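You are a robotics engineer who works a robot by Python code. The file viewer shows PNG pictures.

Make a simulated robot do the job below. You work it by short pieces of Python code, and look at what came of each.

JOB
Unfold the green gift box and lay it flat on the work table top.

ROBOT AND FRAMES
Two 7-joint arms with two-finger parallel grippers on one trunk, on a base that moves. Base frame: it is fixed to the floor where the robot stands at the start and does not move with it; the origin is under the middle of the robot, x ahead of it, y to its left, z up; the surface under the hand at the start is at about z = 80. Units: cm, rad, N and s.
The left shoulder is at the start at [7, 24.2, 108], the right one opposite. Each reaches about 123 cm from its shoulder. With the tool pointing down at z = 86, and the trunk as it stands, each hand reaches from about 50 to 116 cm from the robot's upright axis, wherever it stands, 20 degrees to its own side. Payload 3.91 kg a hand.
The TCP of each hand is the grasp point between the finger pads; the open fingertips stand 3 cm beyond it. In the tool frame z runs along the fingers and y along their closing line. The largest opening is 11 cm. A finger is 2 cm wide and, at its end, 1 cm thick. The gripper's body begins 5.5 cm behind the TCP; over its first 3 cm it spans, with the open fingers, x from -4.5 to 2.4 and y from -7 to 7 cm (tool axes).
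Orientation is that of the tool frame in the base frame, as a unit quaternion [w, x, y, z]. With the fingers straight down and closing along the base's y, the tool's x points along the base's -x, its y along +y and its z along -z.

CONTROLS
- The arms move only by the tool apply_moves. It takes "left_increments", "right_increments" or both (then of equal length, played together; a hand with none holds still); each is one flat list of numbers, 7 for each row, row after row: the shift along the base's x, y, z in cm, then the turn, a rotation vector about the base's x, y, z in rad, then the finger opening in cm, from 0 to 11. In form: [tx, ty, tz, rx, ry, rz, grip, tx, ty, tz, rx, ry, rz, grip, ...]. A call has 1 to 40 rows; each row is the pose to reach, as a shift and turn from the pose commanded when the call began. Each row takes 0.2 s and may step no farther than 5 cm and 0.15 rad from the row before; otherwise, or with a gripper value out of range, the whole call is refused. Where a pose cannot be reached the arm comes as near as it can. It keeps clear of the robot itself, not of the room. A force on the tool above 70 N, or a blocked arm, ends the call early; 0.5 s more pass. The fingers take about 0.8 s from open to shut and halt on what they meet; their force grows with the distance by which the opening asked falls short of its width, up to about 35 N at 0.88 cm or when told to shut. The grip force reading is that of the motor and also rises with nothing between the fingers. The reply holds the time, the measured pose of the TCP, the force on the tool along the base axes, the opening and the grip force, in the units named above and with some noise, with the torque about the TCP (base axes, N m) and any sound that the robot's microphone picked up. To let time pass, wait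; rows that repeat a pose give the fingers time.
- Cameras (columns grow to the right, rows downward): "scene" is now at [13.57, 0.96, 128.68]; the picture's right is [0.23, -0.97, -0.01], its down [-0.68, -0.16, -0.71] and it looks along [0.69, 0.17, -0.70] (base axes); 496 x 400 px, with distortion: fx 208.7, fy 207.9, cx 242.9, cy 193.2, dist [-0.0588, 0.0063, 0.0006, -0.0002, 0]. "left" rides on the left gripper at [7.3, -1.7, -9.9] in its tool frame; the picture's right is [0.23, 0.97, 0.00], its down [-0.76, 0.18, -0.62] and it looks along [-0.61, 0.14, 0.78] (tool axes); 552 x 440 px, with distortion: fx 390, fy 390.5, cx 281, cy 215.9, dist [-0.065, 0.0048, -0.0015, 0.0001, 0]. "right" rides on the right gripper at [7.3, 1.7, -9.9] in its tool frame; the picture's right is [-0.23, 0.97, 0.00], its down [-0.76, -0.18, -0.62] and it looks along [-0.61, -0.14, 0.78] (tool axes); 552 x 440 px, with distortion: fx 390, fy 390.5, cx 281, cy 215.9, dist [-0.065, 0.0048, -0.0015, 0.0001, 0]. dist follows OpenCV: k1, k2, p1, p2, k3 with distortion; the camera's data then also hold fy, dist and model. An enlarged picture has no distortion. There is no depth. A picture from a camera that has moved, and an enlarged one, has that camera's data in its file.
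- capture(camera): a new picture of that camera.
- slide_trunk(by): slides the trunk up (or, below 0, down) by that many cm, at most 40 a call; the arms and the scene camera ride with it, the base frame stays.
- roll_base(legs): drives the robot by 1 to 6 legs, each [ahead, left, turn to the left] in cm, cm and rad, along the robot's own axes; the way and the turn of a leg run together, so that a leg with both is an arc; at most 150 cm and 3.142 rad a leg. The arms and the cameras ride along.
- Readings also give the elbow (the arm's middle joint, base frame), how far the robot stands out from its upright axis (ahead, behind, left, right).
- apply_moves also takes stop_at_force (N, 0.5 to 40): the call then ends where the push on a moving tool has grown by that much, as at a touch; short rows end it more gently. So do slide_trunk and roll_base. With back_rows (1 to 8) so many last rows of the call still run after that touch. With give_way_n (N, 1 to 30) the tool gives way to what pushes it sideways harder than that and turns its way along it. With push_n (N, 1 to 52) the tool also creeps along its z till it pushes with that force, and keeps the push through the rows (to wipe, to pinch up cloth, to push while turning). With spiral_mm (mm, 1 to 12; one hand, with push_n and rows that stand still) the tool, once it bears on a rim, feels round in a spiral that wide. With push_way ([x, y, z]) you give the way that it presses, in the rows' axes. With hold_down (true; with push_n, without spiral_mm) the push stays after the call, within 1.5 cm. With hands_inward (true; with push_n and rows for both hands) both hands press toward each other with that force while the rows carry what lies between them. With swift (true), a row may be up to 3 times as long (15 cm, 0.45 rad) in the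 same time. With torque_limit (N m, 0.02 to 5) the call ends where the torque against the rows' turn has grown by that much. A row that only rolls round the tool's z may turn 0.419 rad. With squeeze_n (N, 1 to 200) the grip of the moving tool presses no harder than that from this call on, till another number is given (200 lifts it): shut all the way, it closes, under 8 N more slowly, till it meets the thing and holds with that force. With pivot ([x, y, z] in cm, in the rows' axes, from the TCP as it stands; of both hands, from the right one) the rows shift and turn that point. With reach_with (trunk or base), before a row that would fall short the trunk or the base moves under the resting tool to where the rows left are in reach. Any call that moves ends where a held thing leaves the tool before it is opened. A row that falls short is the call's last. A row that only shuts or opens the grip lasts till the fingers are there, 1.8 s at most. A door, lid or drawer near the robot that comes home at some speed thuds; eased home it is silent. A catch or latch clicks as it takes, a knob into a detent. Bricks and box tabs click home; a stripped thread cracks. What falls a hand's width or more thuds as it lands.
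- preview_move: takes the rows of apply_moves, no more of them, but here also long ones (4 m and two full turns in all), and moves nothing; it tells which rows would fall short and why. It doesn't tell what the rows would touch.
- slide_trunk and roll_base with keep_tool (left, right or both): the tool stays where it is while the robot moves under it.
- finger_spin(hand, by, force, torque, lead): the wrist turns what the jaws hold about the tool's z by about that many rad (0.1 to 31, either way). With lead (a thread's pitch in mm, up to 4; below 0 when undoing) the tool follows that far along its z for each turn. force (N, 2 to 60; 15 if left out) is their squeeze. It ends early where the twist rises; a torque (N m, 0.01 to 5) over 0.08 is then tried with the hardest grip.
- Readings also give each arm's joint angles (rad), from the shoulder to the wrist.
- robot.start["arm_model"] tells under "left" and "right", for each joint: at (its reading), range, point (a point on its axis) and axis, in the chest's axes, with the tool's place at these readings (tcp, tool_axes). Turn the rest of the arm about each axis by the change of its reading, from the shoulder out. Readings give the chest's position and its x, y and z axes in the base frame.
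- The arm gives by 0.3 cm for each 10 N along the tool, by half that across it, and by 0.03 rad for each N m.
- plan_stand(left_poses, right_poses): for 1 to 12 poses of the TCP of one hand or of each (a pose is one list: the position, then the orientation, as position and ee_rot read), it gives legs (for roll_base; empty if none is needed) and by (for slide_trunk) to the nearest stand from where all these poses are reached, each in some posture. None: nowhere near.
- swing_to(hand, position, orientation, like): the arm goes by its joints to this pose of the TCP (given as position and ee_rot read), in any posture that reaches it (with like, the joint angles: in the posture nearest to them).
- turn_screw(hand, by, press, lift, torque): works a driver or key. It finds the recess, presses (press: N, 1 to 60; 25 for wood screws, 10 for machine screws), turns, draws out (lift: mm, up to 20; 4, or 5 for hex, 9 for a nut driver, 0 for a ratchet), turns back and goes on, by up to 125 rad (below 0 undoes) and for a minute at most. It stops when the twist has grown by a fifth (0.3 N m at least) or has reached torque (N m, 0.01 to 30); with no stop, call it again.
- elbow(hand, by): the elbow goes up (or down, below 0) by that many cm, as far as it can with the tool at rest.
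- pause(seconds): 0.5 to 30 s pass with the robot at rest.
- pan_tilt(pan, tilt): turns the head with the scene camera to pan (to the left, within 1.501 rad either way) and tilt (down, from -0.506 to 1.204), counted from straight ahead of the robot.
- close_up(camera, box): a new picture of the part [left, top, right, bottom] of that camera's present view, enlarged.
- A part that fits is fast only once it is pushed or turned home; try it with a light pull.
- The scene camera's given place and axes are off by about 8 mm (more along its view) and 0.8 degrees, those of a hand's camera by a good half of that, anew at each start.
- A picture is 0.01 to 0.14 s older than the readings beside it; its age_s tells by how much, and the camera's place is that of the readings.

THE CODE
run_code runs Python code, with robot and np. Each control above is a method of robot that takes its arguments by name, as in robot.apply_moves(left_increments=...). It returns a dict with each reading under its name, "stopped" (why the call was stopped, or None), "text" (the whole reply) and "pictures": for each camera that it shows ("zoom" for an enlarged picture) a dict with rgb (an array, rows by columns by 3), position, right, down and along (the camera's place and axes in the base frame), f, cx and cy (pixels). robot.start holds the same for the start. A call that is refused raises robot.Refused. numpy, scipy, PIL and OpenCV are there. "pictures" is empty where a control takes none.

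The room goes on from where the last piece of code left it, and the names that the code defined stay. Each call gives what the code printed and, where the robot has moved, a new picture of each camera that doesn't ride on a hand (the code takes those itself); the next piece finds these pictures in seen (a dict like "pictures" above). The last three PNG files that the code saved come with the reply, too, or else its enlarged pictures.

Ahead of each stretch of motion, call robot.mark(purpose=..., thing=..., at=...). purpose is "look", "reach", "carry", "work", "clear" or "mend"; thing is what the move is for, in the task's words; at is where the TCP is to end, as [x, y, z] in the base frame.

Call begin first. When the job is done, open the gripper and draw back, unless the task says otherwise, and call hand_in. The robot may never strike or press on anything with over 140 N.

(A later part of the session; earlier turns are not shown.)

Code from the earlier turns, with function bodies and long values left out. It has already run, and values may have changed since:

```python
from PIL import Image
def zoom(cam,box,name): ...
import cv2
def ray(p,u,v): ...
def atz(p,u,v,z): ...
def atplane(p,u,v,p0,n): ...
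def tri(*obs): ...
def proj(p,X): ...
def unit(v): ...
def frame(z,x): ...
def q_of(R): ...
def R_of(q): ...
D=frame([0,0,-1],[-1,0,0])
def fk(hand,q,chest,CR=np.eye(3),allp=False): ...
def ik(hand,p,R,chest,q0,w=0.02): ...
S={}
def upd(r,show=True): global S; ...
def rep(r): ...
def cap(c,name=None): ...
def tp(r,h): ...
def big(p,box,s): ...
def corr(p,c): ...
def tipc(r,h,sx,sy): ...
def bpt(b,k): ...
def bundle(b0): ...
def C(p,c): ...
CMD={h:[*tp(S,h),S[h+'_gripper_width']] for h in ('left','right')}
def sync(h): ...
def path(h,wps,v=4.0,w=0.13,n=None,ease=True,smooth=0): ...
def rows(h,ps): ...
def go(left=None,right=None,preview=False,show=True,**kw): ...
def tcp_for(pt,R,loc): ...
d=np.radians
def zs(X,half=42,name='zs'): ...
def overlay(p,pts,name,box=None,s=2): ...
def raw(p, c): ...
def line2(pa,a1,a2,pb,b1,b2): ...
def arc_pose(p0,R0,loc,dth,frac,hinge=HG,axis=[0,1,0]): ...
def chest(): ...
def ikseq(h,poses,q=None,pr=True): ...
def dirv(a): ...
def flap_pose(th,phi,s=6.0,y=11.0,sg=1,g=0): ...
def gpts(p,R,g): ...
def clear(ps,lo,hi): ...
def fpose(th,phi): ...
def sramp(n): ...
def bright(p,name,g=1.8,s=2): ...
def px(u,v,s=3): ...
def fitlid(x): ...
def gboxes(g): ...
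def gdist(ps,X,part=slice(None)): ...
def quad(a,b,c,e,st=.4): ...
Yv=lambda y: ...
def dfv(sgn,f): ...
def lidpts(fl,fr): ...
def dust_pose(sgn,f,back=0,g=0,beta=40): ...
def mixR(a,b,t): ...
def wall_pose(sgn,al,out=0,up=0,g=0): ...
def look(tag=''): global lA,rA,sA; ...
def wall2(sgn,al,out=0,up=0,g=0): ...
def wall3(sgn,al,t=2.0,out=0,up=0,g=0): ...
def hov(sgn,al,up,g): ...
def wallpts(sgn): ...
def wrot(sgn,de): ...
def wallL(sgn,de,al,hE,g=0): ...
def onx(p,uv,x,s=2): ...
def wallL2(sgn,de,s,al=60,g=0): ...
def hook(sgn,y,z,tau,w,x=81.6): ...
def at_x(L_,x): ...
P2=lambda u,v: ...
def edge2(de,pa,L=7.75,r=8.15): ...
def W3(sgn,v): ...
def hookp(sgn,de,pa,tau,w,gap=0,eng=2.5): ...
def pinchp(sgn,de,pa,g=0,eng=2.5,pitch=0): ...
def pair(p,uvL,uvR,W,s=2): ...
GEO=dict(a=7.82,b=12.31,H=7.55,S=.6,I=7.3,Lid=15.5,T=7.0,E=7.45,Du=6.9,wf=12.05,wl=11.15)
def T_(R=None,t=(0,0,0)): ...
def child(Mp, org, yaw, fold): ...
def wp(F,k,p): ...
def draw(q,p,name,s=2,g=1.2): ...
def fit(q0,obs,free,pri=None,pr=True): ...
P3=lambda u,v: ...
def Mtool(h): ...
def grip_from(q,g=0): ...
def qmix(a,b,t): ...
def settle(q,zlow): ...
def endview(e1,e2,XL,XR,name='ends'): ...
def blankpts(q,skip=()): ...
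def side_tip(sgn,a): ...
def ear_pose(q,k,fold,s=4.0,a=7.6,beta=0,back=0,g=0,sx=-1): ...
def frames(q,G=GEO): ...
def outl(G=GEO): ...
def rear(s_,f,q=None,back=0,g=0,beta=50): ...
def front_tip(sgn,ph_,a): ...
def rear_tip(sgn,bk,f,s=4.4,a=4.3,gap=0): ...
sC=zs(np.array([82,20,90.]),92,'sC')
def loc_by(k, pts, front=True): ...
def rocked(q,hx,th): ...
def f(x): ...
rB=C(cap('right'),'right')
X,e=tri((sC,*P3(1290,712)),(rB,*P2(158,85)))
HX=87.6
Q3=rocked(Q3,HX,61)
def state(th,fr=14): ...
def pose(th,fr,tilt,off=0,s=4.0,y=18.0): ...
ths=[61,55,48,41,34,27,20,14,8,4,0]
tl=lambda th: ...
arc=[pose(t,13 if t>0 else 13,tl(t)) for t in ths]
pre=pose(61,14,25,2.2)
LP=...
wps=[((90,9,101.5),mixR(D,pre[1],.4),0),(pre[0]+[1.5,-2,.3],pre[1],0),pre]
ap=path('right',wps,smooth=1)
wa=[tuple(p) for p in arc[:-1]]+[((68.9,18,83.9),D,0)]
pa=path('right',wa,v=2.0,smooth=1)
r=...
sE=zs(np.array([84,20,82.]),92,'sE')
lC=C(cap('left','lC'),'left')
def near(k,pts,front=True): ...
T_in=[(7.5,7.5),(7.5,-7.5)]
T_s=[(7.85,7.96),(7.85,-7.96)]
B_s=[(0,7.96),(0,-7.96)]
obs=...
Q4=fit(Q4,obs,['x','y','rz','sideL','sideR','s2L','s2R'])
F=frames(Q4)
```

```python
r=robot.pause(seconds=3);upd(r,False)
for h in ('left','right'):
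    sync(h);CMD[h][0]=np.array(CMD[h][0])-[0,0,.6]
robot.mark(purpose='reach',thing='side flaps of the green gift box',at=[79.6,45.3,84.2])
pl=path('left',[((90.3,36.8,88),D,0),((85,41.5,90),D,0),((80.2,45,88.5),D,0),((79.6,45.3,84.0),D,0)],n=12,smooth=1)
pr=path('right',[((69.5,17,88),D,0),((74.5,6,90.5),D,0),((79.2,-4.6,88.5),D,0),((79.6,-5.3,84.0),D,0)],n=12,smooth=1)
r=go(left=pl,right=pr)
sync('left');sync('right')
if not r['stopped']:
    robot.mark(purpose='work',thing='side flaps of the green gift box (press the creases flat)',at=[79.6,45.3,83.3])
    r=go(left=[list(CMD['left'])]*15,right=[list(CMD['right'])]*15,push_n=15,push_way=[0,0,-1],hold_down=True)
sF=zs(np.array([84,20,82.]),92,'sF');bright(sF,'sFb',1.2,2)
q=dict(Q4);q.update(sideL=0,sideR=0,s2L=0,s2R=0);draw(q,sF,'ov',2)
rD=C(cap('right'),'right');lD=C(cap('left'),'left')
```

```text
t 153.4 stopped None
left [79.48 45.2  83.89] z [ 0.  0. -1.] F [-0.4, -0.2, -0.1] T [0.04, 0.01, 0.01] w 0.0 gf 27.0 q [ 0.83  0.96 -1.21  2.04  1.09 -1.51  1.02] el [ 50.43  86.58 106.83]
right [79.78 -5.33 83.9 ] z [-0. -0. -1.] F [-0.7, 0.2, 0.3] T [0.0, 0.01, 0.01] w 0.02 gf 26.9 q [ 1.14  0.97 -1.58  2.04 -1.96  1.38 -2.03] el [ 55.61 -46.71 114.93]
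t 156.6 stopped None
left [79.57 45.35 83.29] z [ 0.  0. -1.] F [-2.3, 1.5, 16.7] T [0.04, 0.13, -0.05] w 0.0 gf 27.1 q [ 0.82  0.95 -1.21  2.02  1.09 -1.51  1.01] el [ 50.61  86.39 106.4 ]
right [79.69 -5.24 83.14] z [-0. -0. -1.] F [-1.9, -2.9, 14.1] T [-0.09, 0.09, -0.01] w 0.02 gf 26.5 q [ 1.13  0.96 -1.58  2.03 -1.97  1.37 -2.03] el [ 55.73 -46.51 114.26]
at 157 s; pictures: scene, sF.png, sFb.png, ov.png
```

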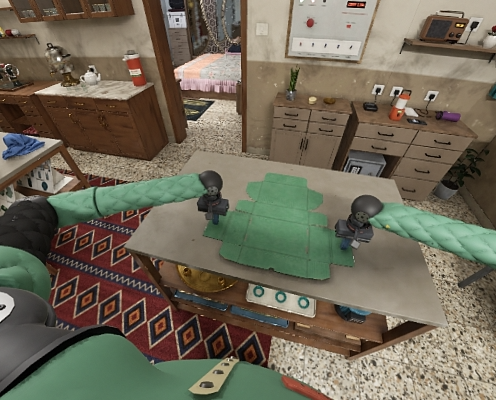

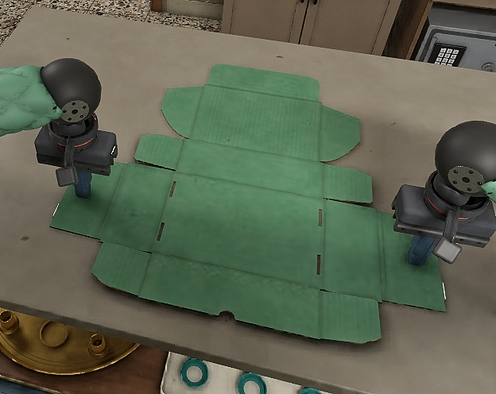

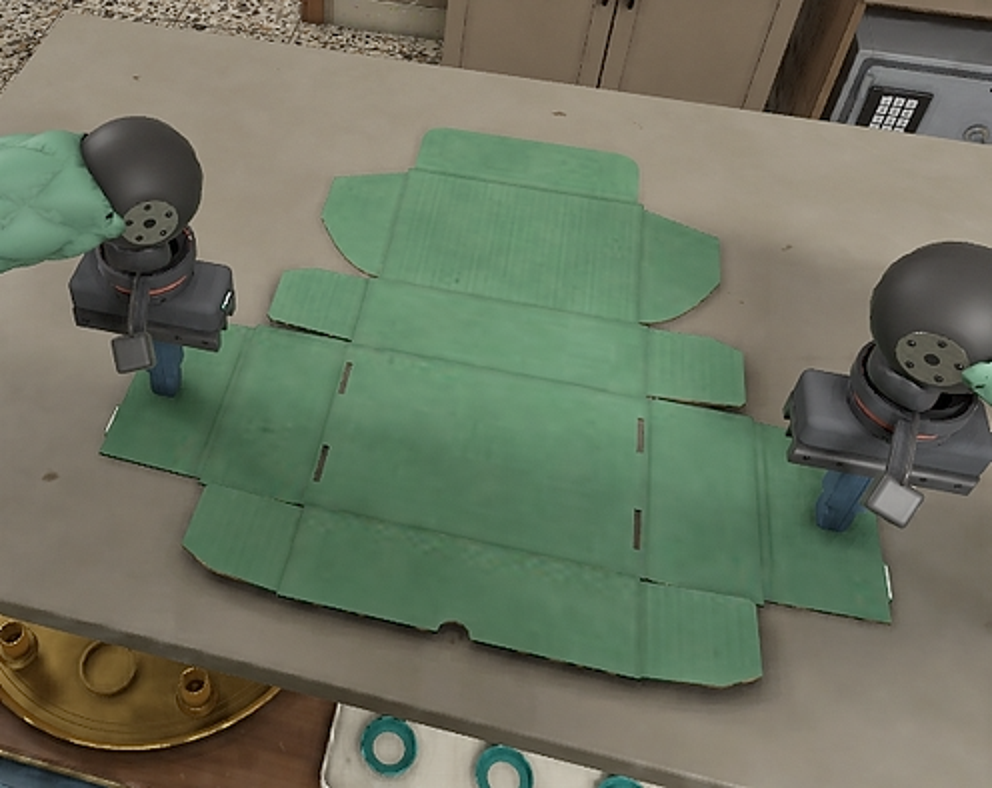

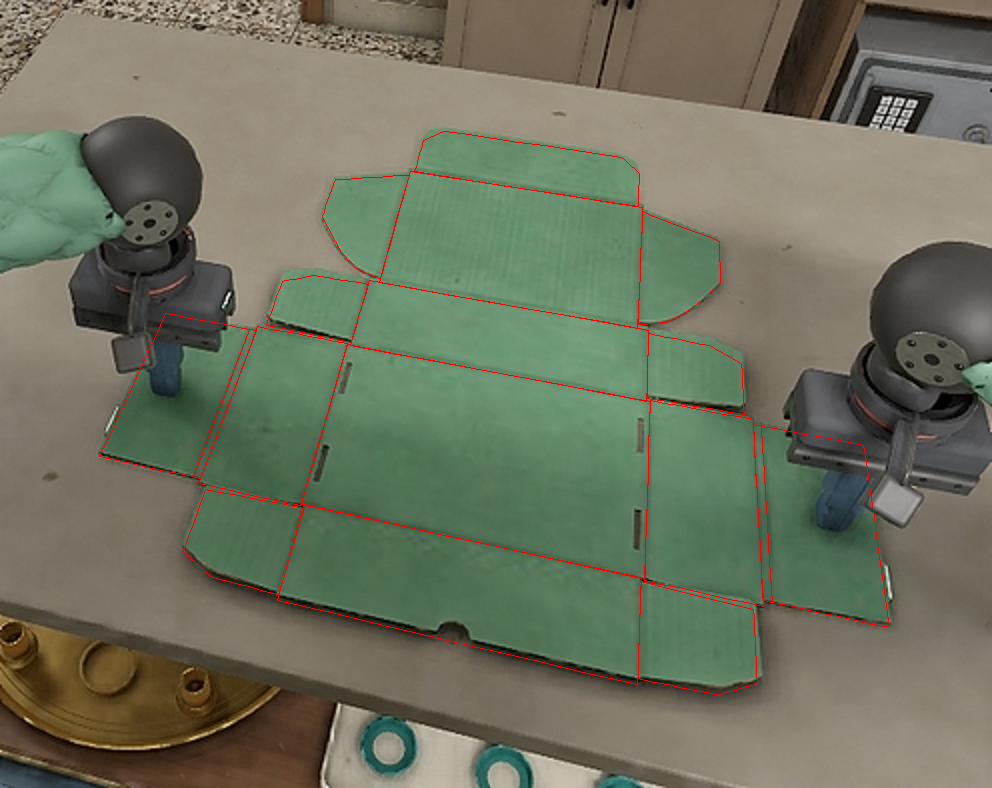

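```python
q=dict(Q4);q.update(sideL=0,sideR=0,s2L=0,s2R=0)
obs=[(sF,P2(182,545),'eFL',(7.45,5.7)),(sF,P2(762,677),'eFR',(7.45,-5.7)),(sF,P2(277,595),'front',(7.65,-12.05)),(sF,P2(640,679),'front',(7.65,12.05)),
(sF,P2(302,504),'sideL',near('sideL',B_s)),(sF,P2(642,579),'sideR',near('sideR',B_s)),(sF,P2(268,317),'eBL',(7.45,-.5)),(sF,P2(746,404),'eBR',(7.45,.5)),(sF,P2(745,351),'eBR',(7.45,5.7)),
(sF,P2(100,455),'inL',near('inL',T_in)),(sF,P2(890,623),'inR',near('inR',T_in)),(sF,P2(643,204),'lid',(15.5,-GEO['wl'])),(sF,P2(410,168),'lid',(15.5,GEO['wl']))]
Q5=fit(q,obs,['x','y','rz','front','eBL','eBR'])
z1=zs(np.array([91,4,81.]),14,'z1');z2=zs(np.array([91,36,81.]),14,'z2');z3=zs(np.array([68,4,81.]),18,'z3')
```

```text
{'x': 79.8, 'y': 20.0, 'z': np.float64(80.1), 'rx': 0, 'ry': 0, 'rz': 0.1, 'front': 3.8, 'back': 0, 'lid': 0, 'tuck': 0, 'dustL': 0, 'dustR': 0, 'sideL': 0, 's1L': 0, 's2L': 0, 'sideR': 0, 's1R': 0, 's2R': 0, 'eFL': 0, 'eFR': 0, 'eBL': 6.4, 'eBR': 9.2}
res mm [1.5 2.2 1.1 0.7 0.6 2.6 0.9 1.4 1.4 0.6 1.1 1.7 1.5]
at 157 s; pictures: z1.png, z2.png, z3.png
```

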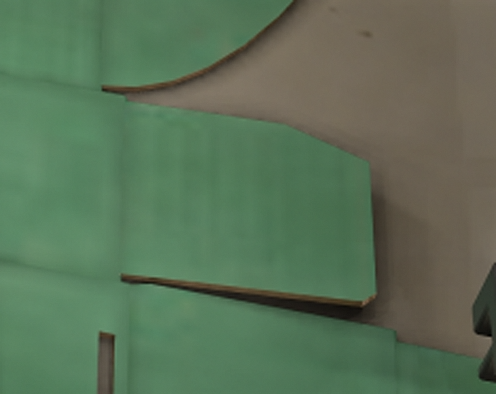

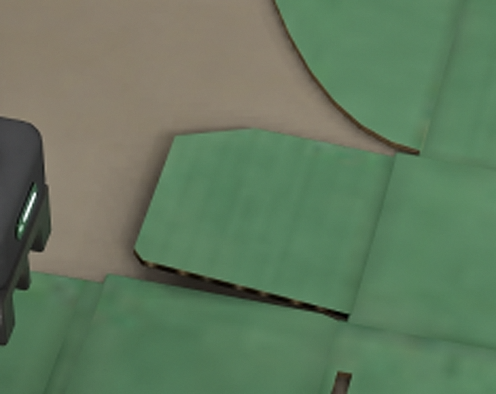

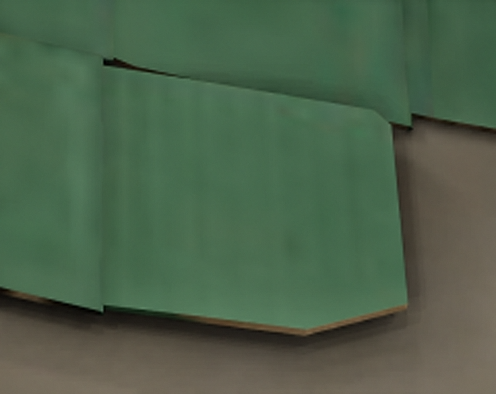

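```python
r=robot.pause(seconds=20);upd(r,True)
print('elbows',S['left_elbow'],S['right_elbow'])
sG0=zs(np.array([84,20,82.]),92,'sG0')
for h in ('left','right'):
    sync(h);CMD[h][0]=np.array(CMD[h][0])-[0,0,.6]
robot.mark(purpose='clear',thing='side flaps of the green gift box',at=[76,53,96])
pl=path('left',[((79.5,45.5,88.5),D,0),((78,49,93),D,3),((75.5,54,96),D,6)],n=9,smooth=1)
pr=path('right',[((79.6,-5.5,88.5),D,0),((78,-9,93),D,3),((75.5,-14,96),D,6)],n=9,smooth=1)
r=go(left=pl,right=pr);sync('left');sync('right')
sG=zs(np.array([84,20,82.]),92,'sG');bright(sG,'sGb',1.2,3)
rE=C(cap('right'),'right');lE=C(cap('left'),'left');bright(rE,'rE',1.3,2);bright(lE,'lE',1.3,2)
```

```text
t 176.6 stopped None
left [79.58 45.35 83.29] z [ 0.  0. -1.] F [-3.1, 1.9, 15.3] T [0.08, 0.11, -0.04] w 0.0 gf 27.2 q [ 0.82  0.95 -1.21  2.02  1.09 -1.51  1.01] el [ 50.61  86.39 106.4 ]
right [79.69 -5.24 83.14] z [-0. -0. -1.] F [-1.9, -2.8, 14.7] T [-0.08, 0.1, 0.0] w 0.02 gf 27.6 q [ 1.13  0.96 -1.58  2.03 -1.97  1.37 -2.03] el [ 55.73 -46.51 114.26]
elbows [50.61, 86.39, 106.4] [55.73, -46.51, 114.26]
t 179.0 stopped None
left [75.48 53.91 95.98] z [ 0. -0. -1.] F [0.0, 0.0, -0.5] T [0.03, 0.01, -0.01] w 6.0 gf 0.0 q [ 0.87  1.19 -1.08  2.19  1.28 -1.57  0.94] el [ 43.4   93.25 115.27]
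right [ 75.46 -14.13  96.24] z [ 0.  0. -1.] F [0.1, 0.8, -0.1] T [-0.01, 0.02, 0.03] w 6.01 gf 0.1 q [ 1.23  1.2  -1.48  2.21 -1.8   1.47 -2.12] el [ 46.64 -53.29 121.21]
at 179 s; pictures: scene, sGb.png, rE.png, lE.png
```

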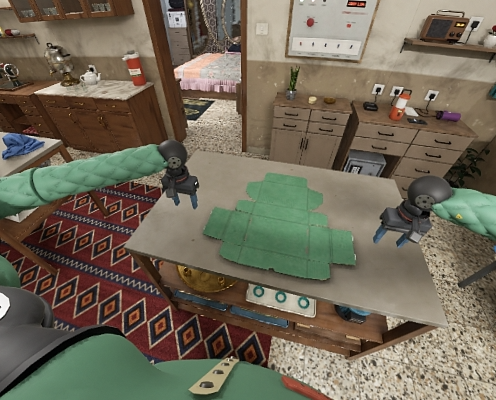

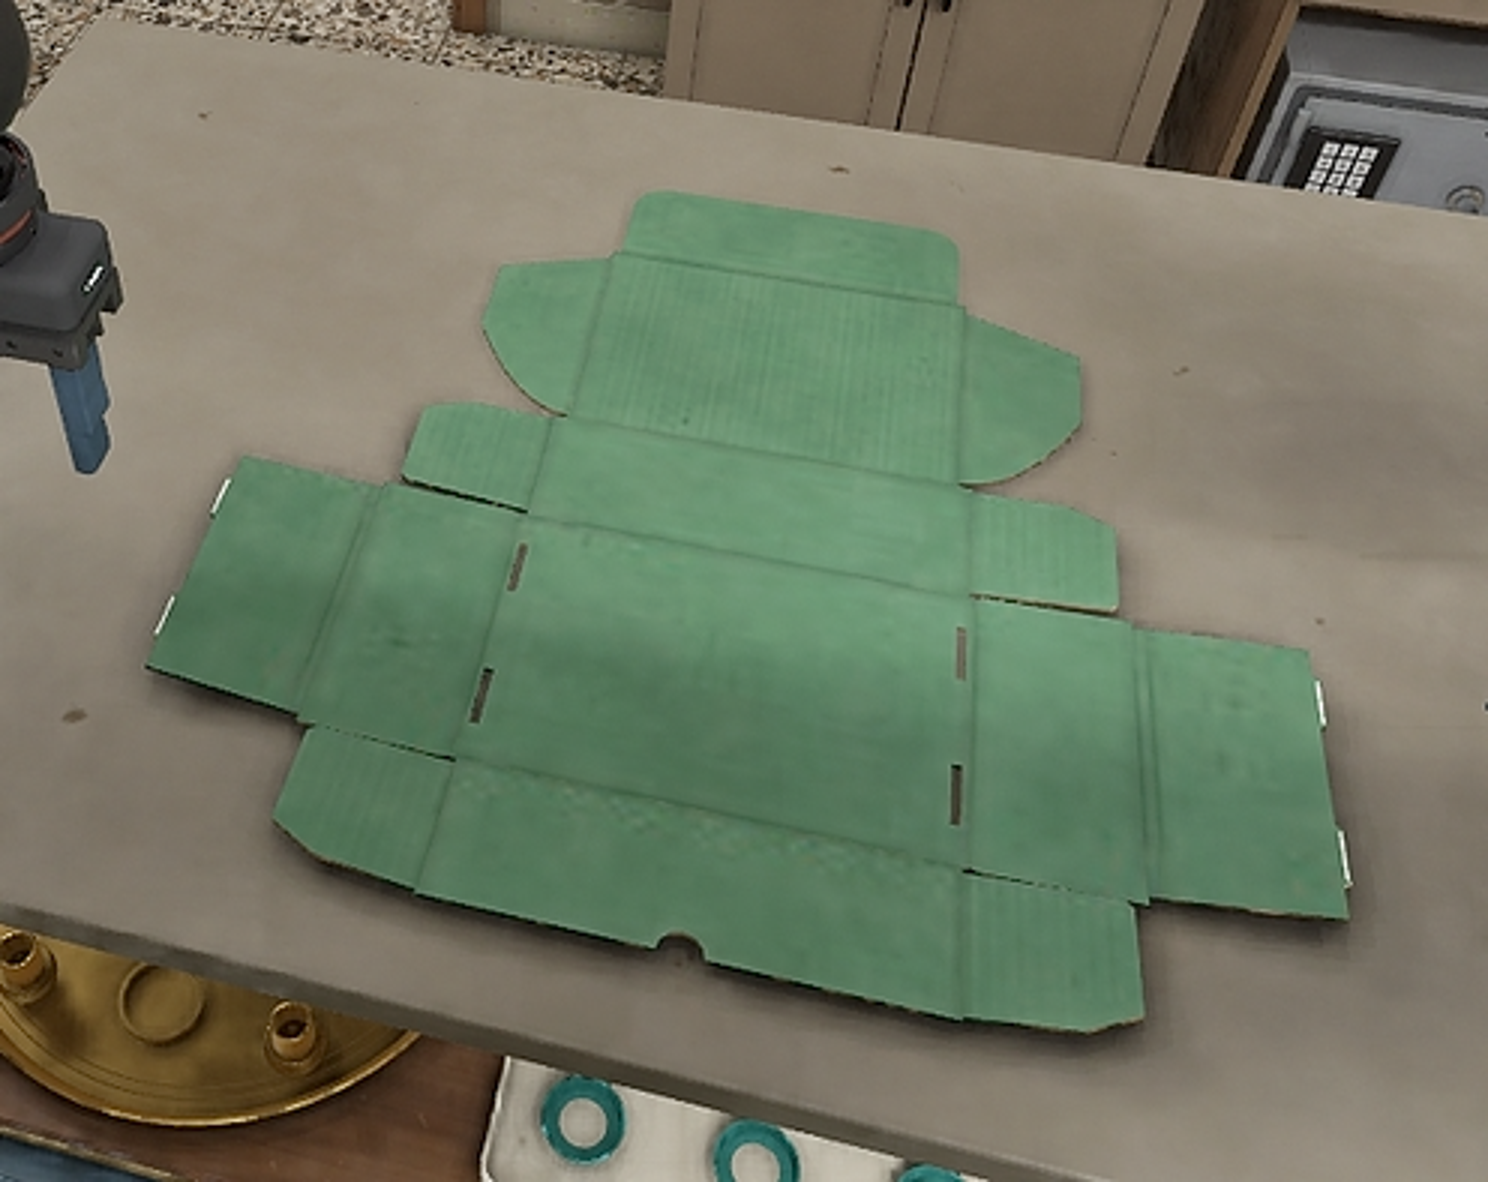

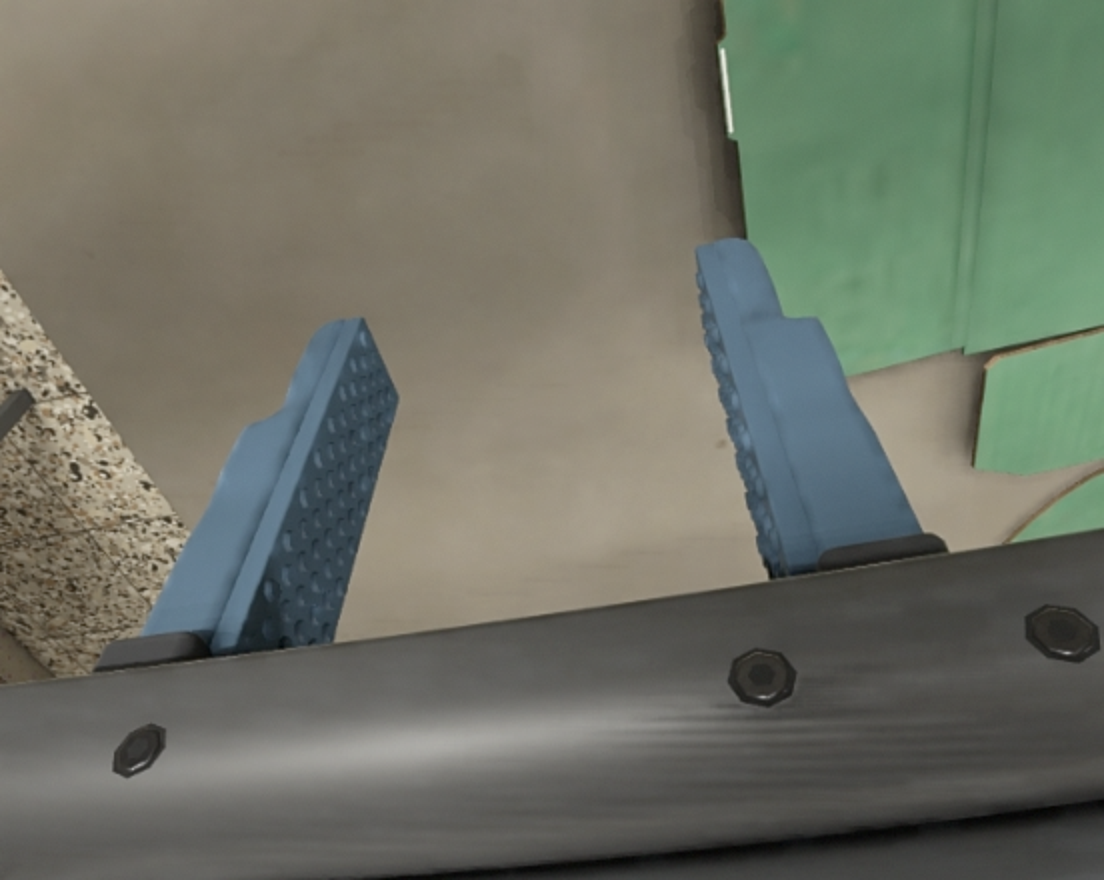

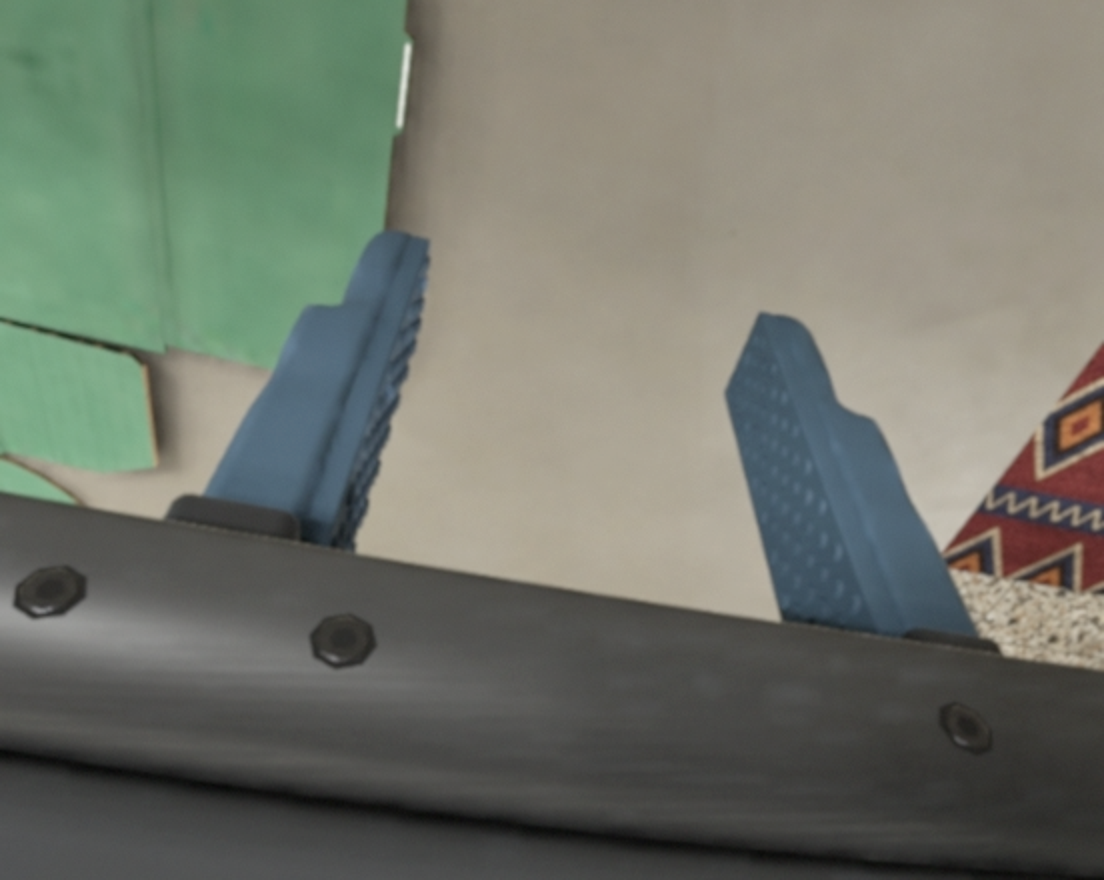

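```python
q=dict(Q5)
obs=[(sG,P3(273,817),'eFL',(7.45,5.7)),(sG,P3(1143,1016),'eFR',(7.45,-5.7)),(sG,P3(415,892),'front',(7.65,-12.05)),(sG,P3(961,1019),'front',(7.65,12.05)),
(sG,P3(453,757),'sideL',near('sideL',B_s)),(sG,P3(963,869),'sideR',near('sideR',B_s)),(sG,P3(402,476),'eBL',(7.45,-.5)),(sG,P3(1118,607),'eBR',(7.45,.5)),(sG,P3(1116,526),'eBR',(7.45,5.7)),
(sG,P3(145,665),'inL',near('inL',T_in)),(sG,P3(1349,918),'inR',near('inR',T_in)),(sG,P3(243,456),'inL',near('inL',T_in,False)),(sG,P3(1309,650),'inR',near('inR',T_in,False)),
(sG,P3(297,720),'sideL',near('sideL',T_s)),(sG,P3(1149,905),'sideR',near('sideR',T_s)),(rE,P2(965,354),'sideR',near('sideR',T_s,False)),(lE,P2(165,352),'sideL',near('sideL',T_s,False)),
(sG,P3(965,306),'lid',(15.5,-GEO['wl'])),(sG,P3(614,253),'lid',(15.5,GEO['wl']))]
Q6=fit(q,obs,['x','y','rz','front','eBL','eBR','sideL','sideR','s2L','s2R'])
F=frames(Q6)
for k,o in outl().items(): print(k,round(max(wp(F,k,v)[2] for v in o)+.14-80,2),end='; ')
X=blankpts(Q6);print('\nextent',X.min(0).round(1),X.max(0).round(1))
r=robot.pause(seconds=3);upd(r,False)
sH=zs(np.array([84,20,82.]),92,'sH')
dd=np.abs(sH['rgb'].astype(float)-sG['rgb']).mean(2);print('changed px',(cv2.GaussianBlur(dd,(3,3),0)>20).sum())
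draw(Q6,sH,'ov',2)
```

```text
{'x': 79.7, 'y': 20.0, 'z': np.float64(80.1), 'rx': 0, 'ry': 0, 'rz': 0.1, 'front': 5.7, 'back': 0, 'lid': 0, 'tuck': 0, 'dustL': 0, 'dustR': 0, 'sideL': 4.5, 's1L': 0, 's2L': 1.0, 'sideR': 2.9, 's1R': 0, 's2R': 7.4, 'eFL': 0, 'eFR': 0, 'eBL': 6.8, 'eBR': 9.5}
res mm [1.2 1.2 0.8 0.9 1.  2.6 1.4 2.1 1.9 2.1 1.4 2.7 3.5 1.2 0.8 0.7 0.6 1.8 1. ]
base 0.28; front 1.04; back 0.28; lid 0.28; tuck 0.28; dustL 0.28; sideL 0.89; stripL 0.94; inL 1.66; eBL 1.17; eFL 1.0; dustR 0.28; sideR 0.67; stripR 0.7; inR 2.03; eBR 1.51; eFR 1.0; 
extent [64.3 -8.2 80.1] [117.7  48.2  81.9]
changed px 46
at 182 s; pictures: scene, sH.png, ov.png
```

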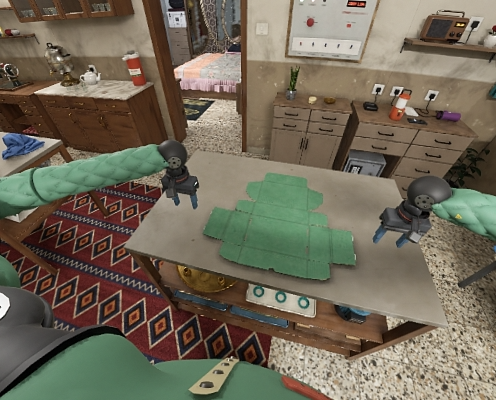

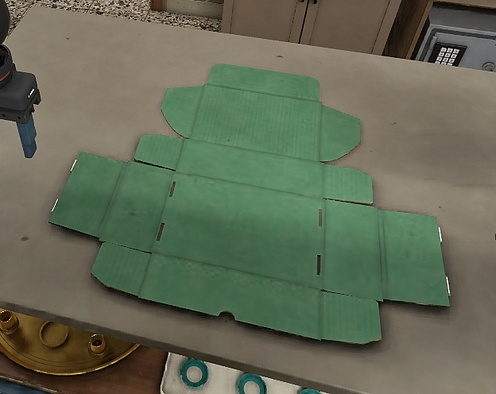

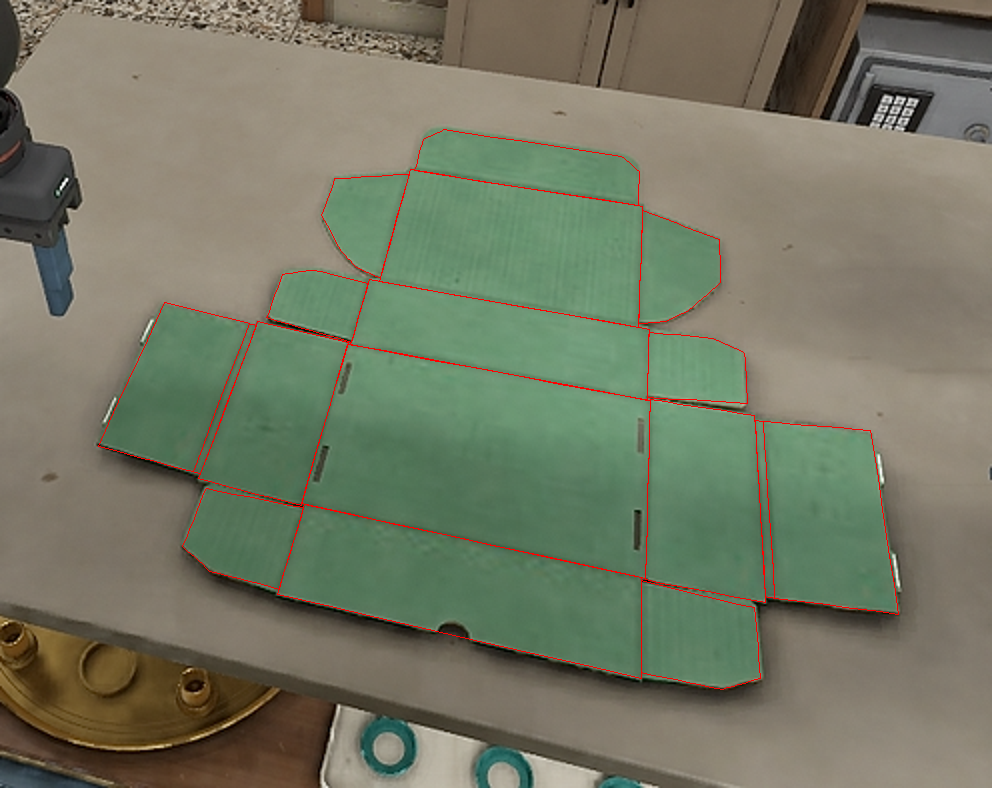

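```python
def crop(p,u,v,h=22): 
    return np.array(Image.fromarray(p['rgb'][v-h:v+h,u-h:u+h]).resize((h*12,h*12),Image.BICUBIC))
rowsI=[np.hstack([crop(p,u,v) for p in (sG0,sG,sH)]) for u,v in ((55,222),(443,305),(370,200),(375,335))]
Image.fromarray((255*(np.vstack(rowsI)/255.)**(1/1.3)).astype(np.uint8)).save('cmp.png')
ys,xs=np.nonzero(cv2.GaussianBlur(dd,(3,3),0)>20);print(list(zip(xs.tolist(),ys.tolist()))[::3])
def mask(p):
    a=p['rgb'].astype(float);return np.clip((a[...,1]-a[...,0])/(a[...,1]+1)/.25,0,1).astype(np.float32)
for nm,(u,v) in (('L',(55,218)),('R',(441,300))):
    A=[mask(p)[v-14:v+14,u-14:u+14].sum() for p in (sG0,sG,sH)];print(nm,A)
```

```text
[(2, 43), (445, 50), (7, 52), (31, 89), (31, 90), (34, 90), (29, 93), (28, 96), (28, 97), (28, 98), (4, 119), (495, 234), (495, 237), (494, 239), (448, 295), (91, 337)]
L [np.float32(394.96118), np.float32(387.09033), np.float32(388.17572)]
R [np.float32(426.8224), np.float32(424.67682), np.float32(426.5843)]
at 182 s; pictures: cmp.png
```

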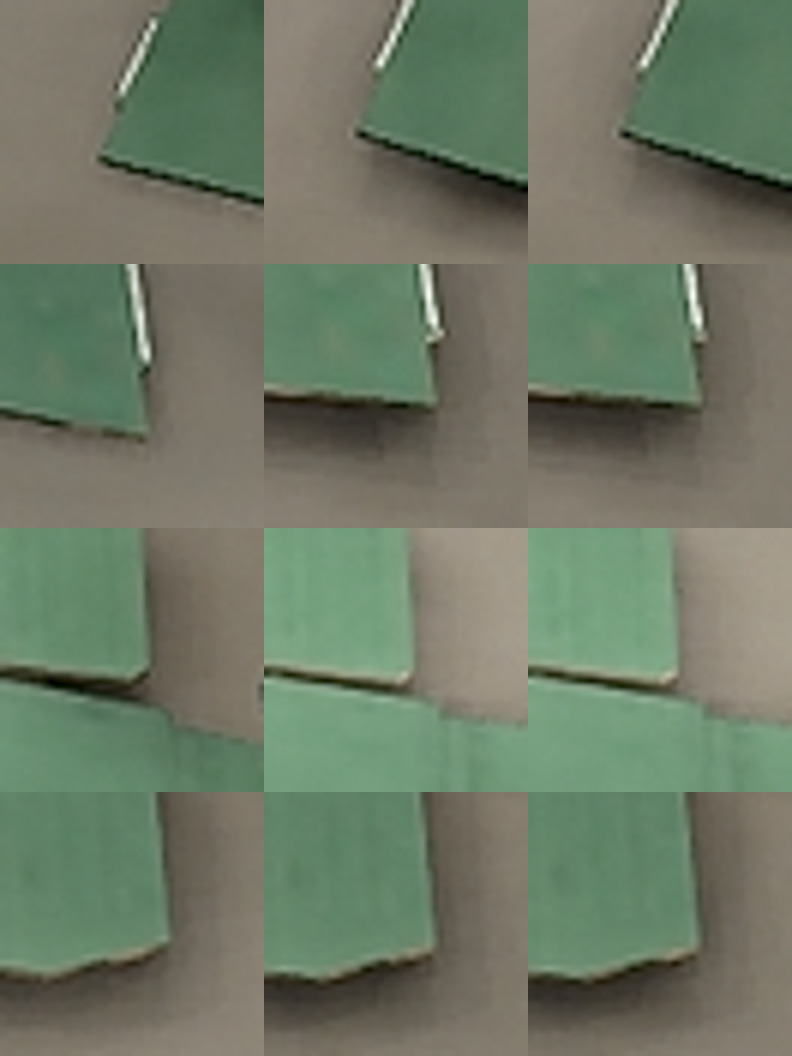

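Request:
hand_in()

```text
Handed in.
```

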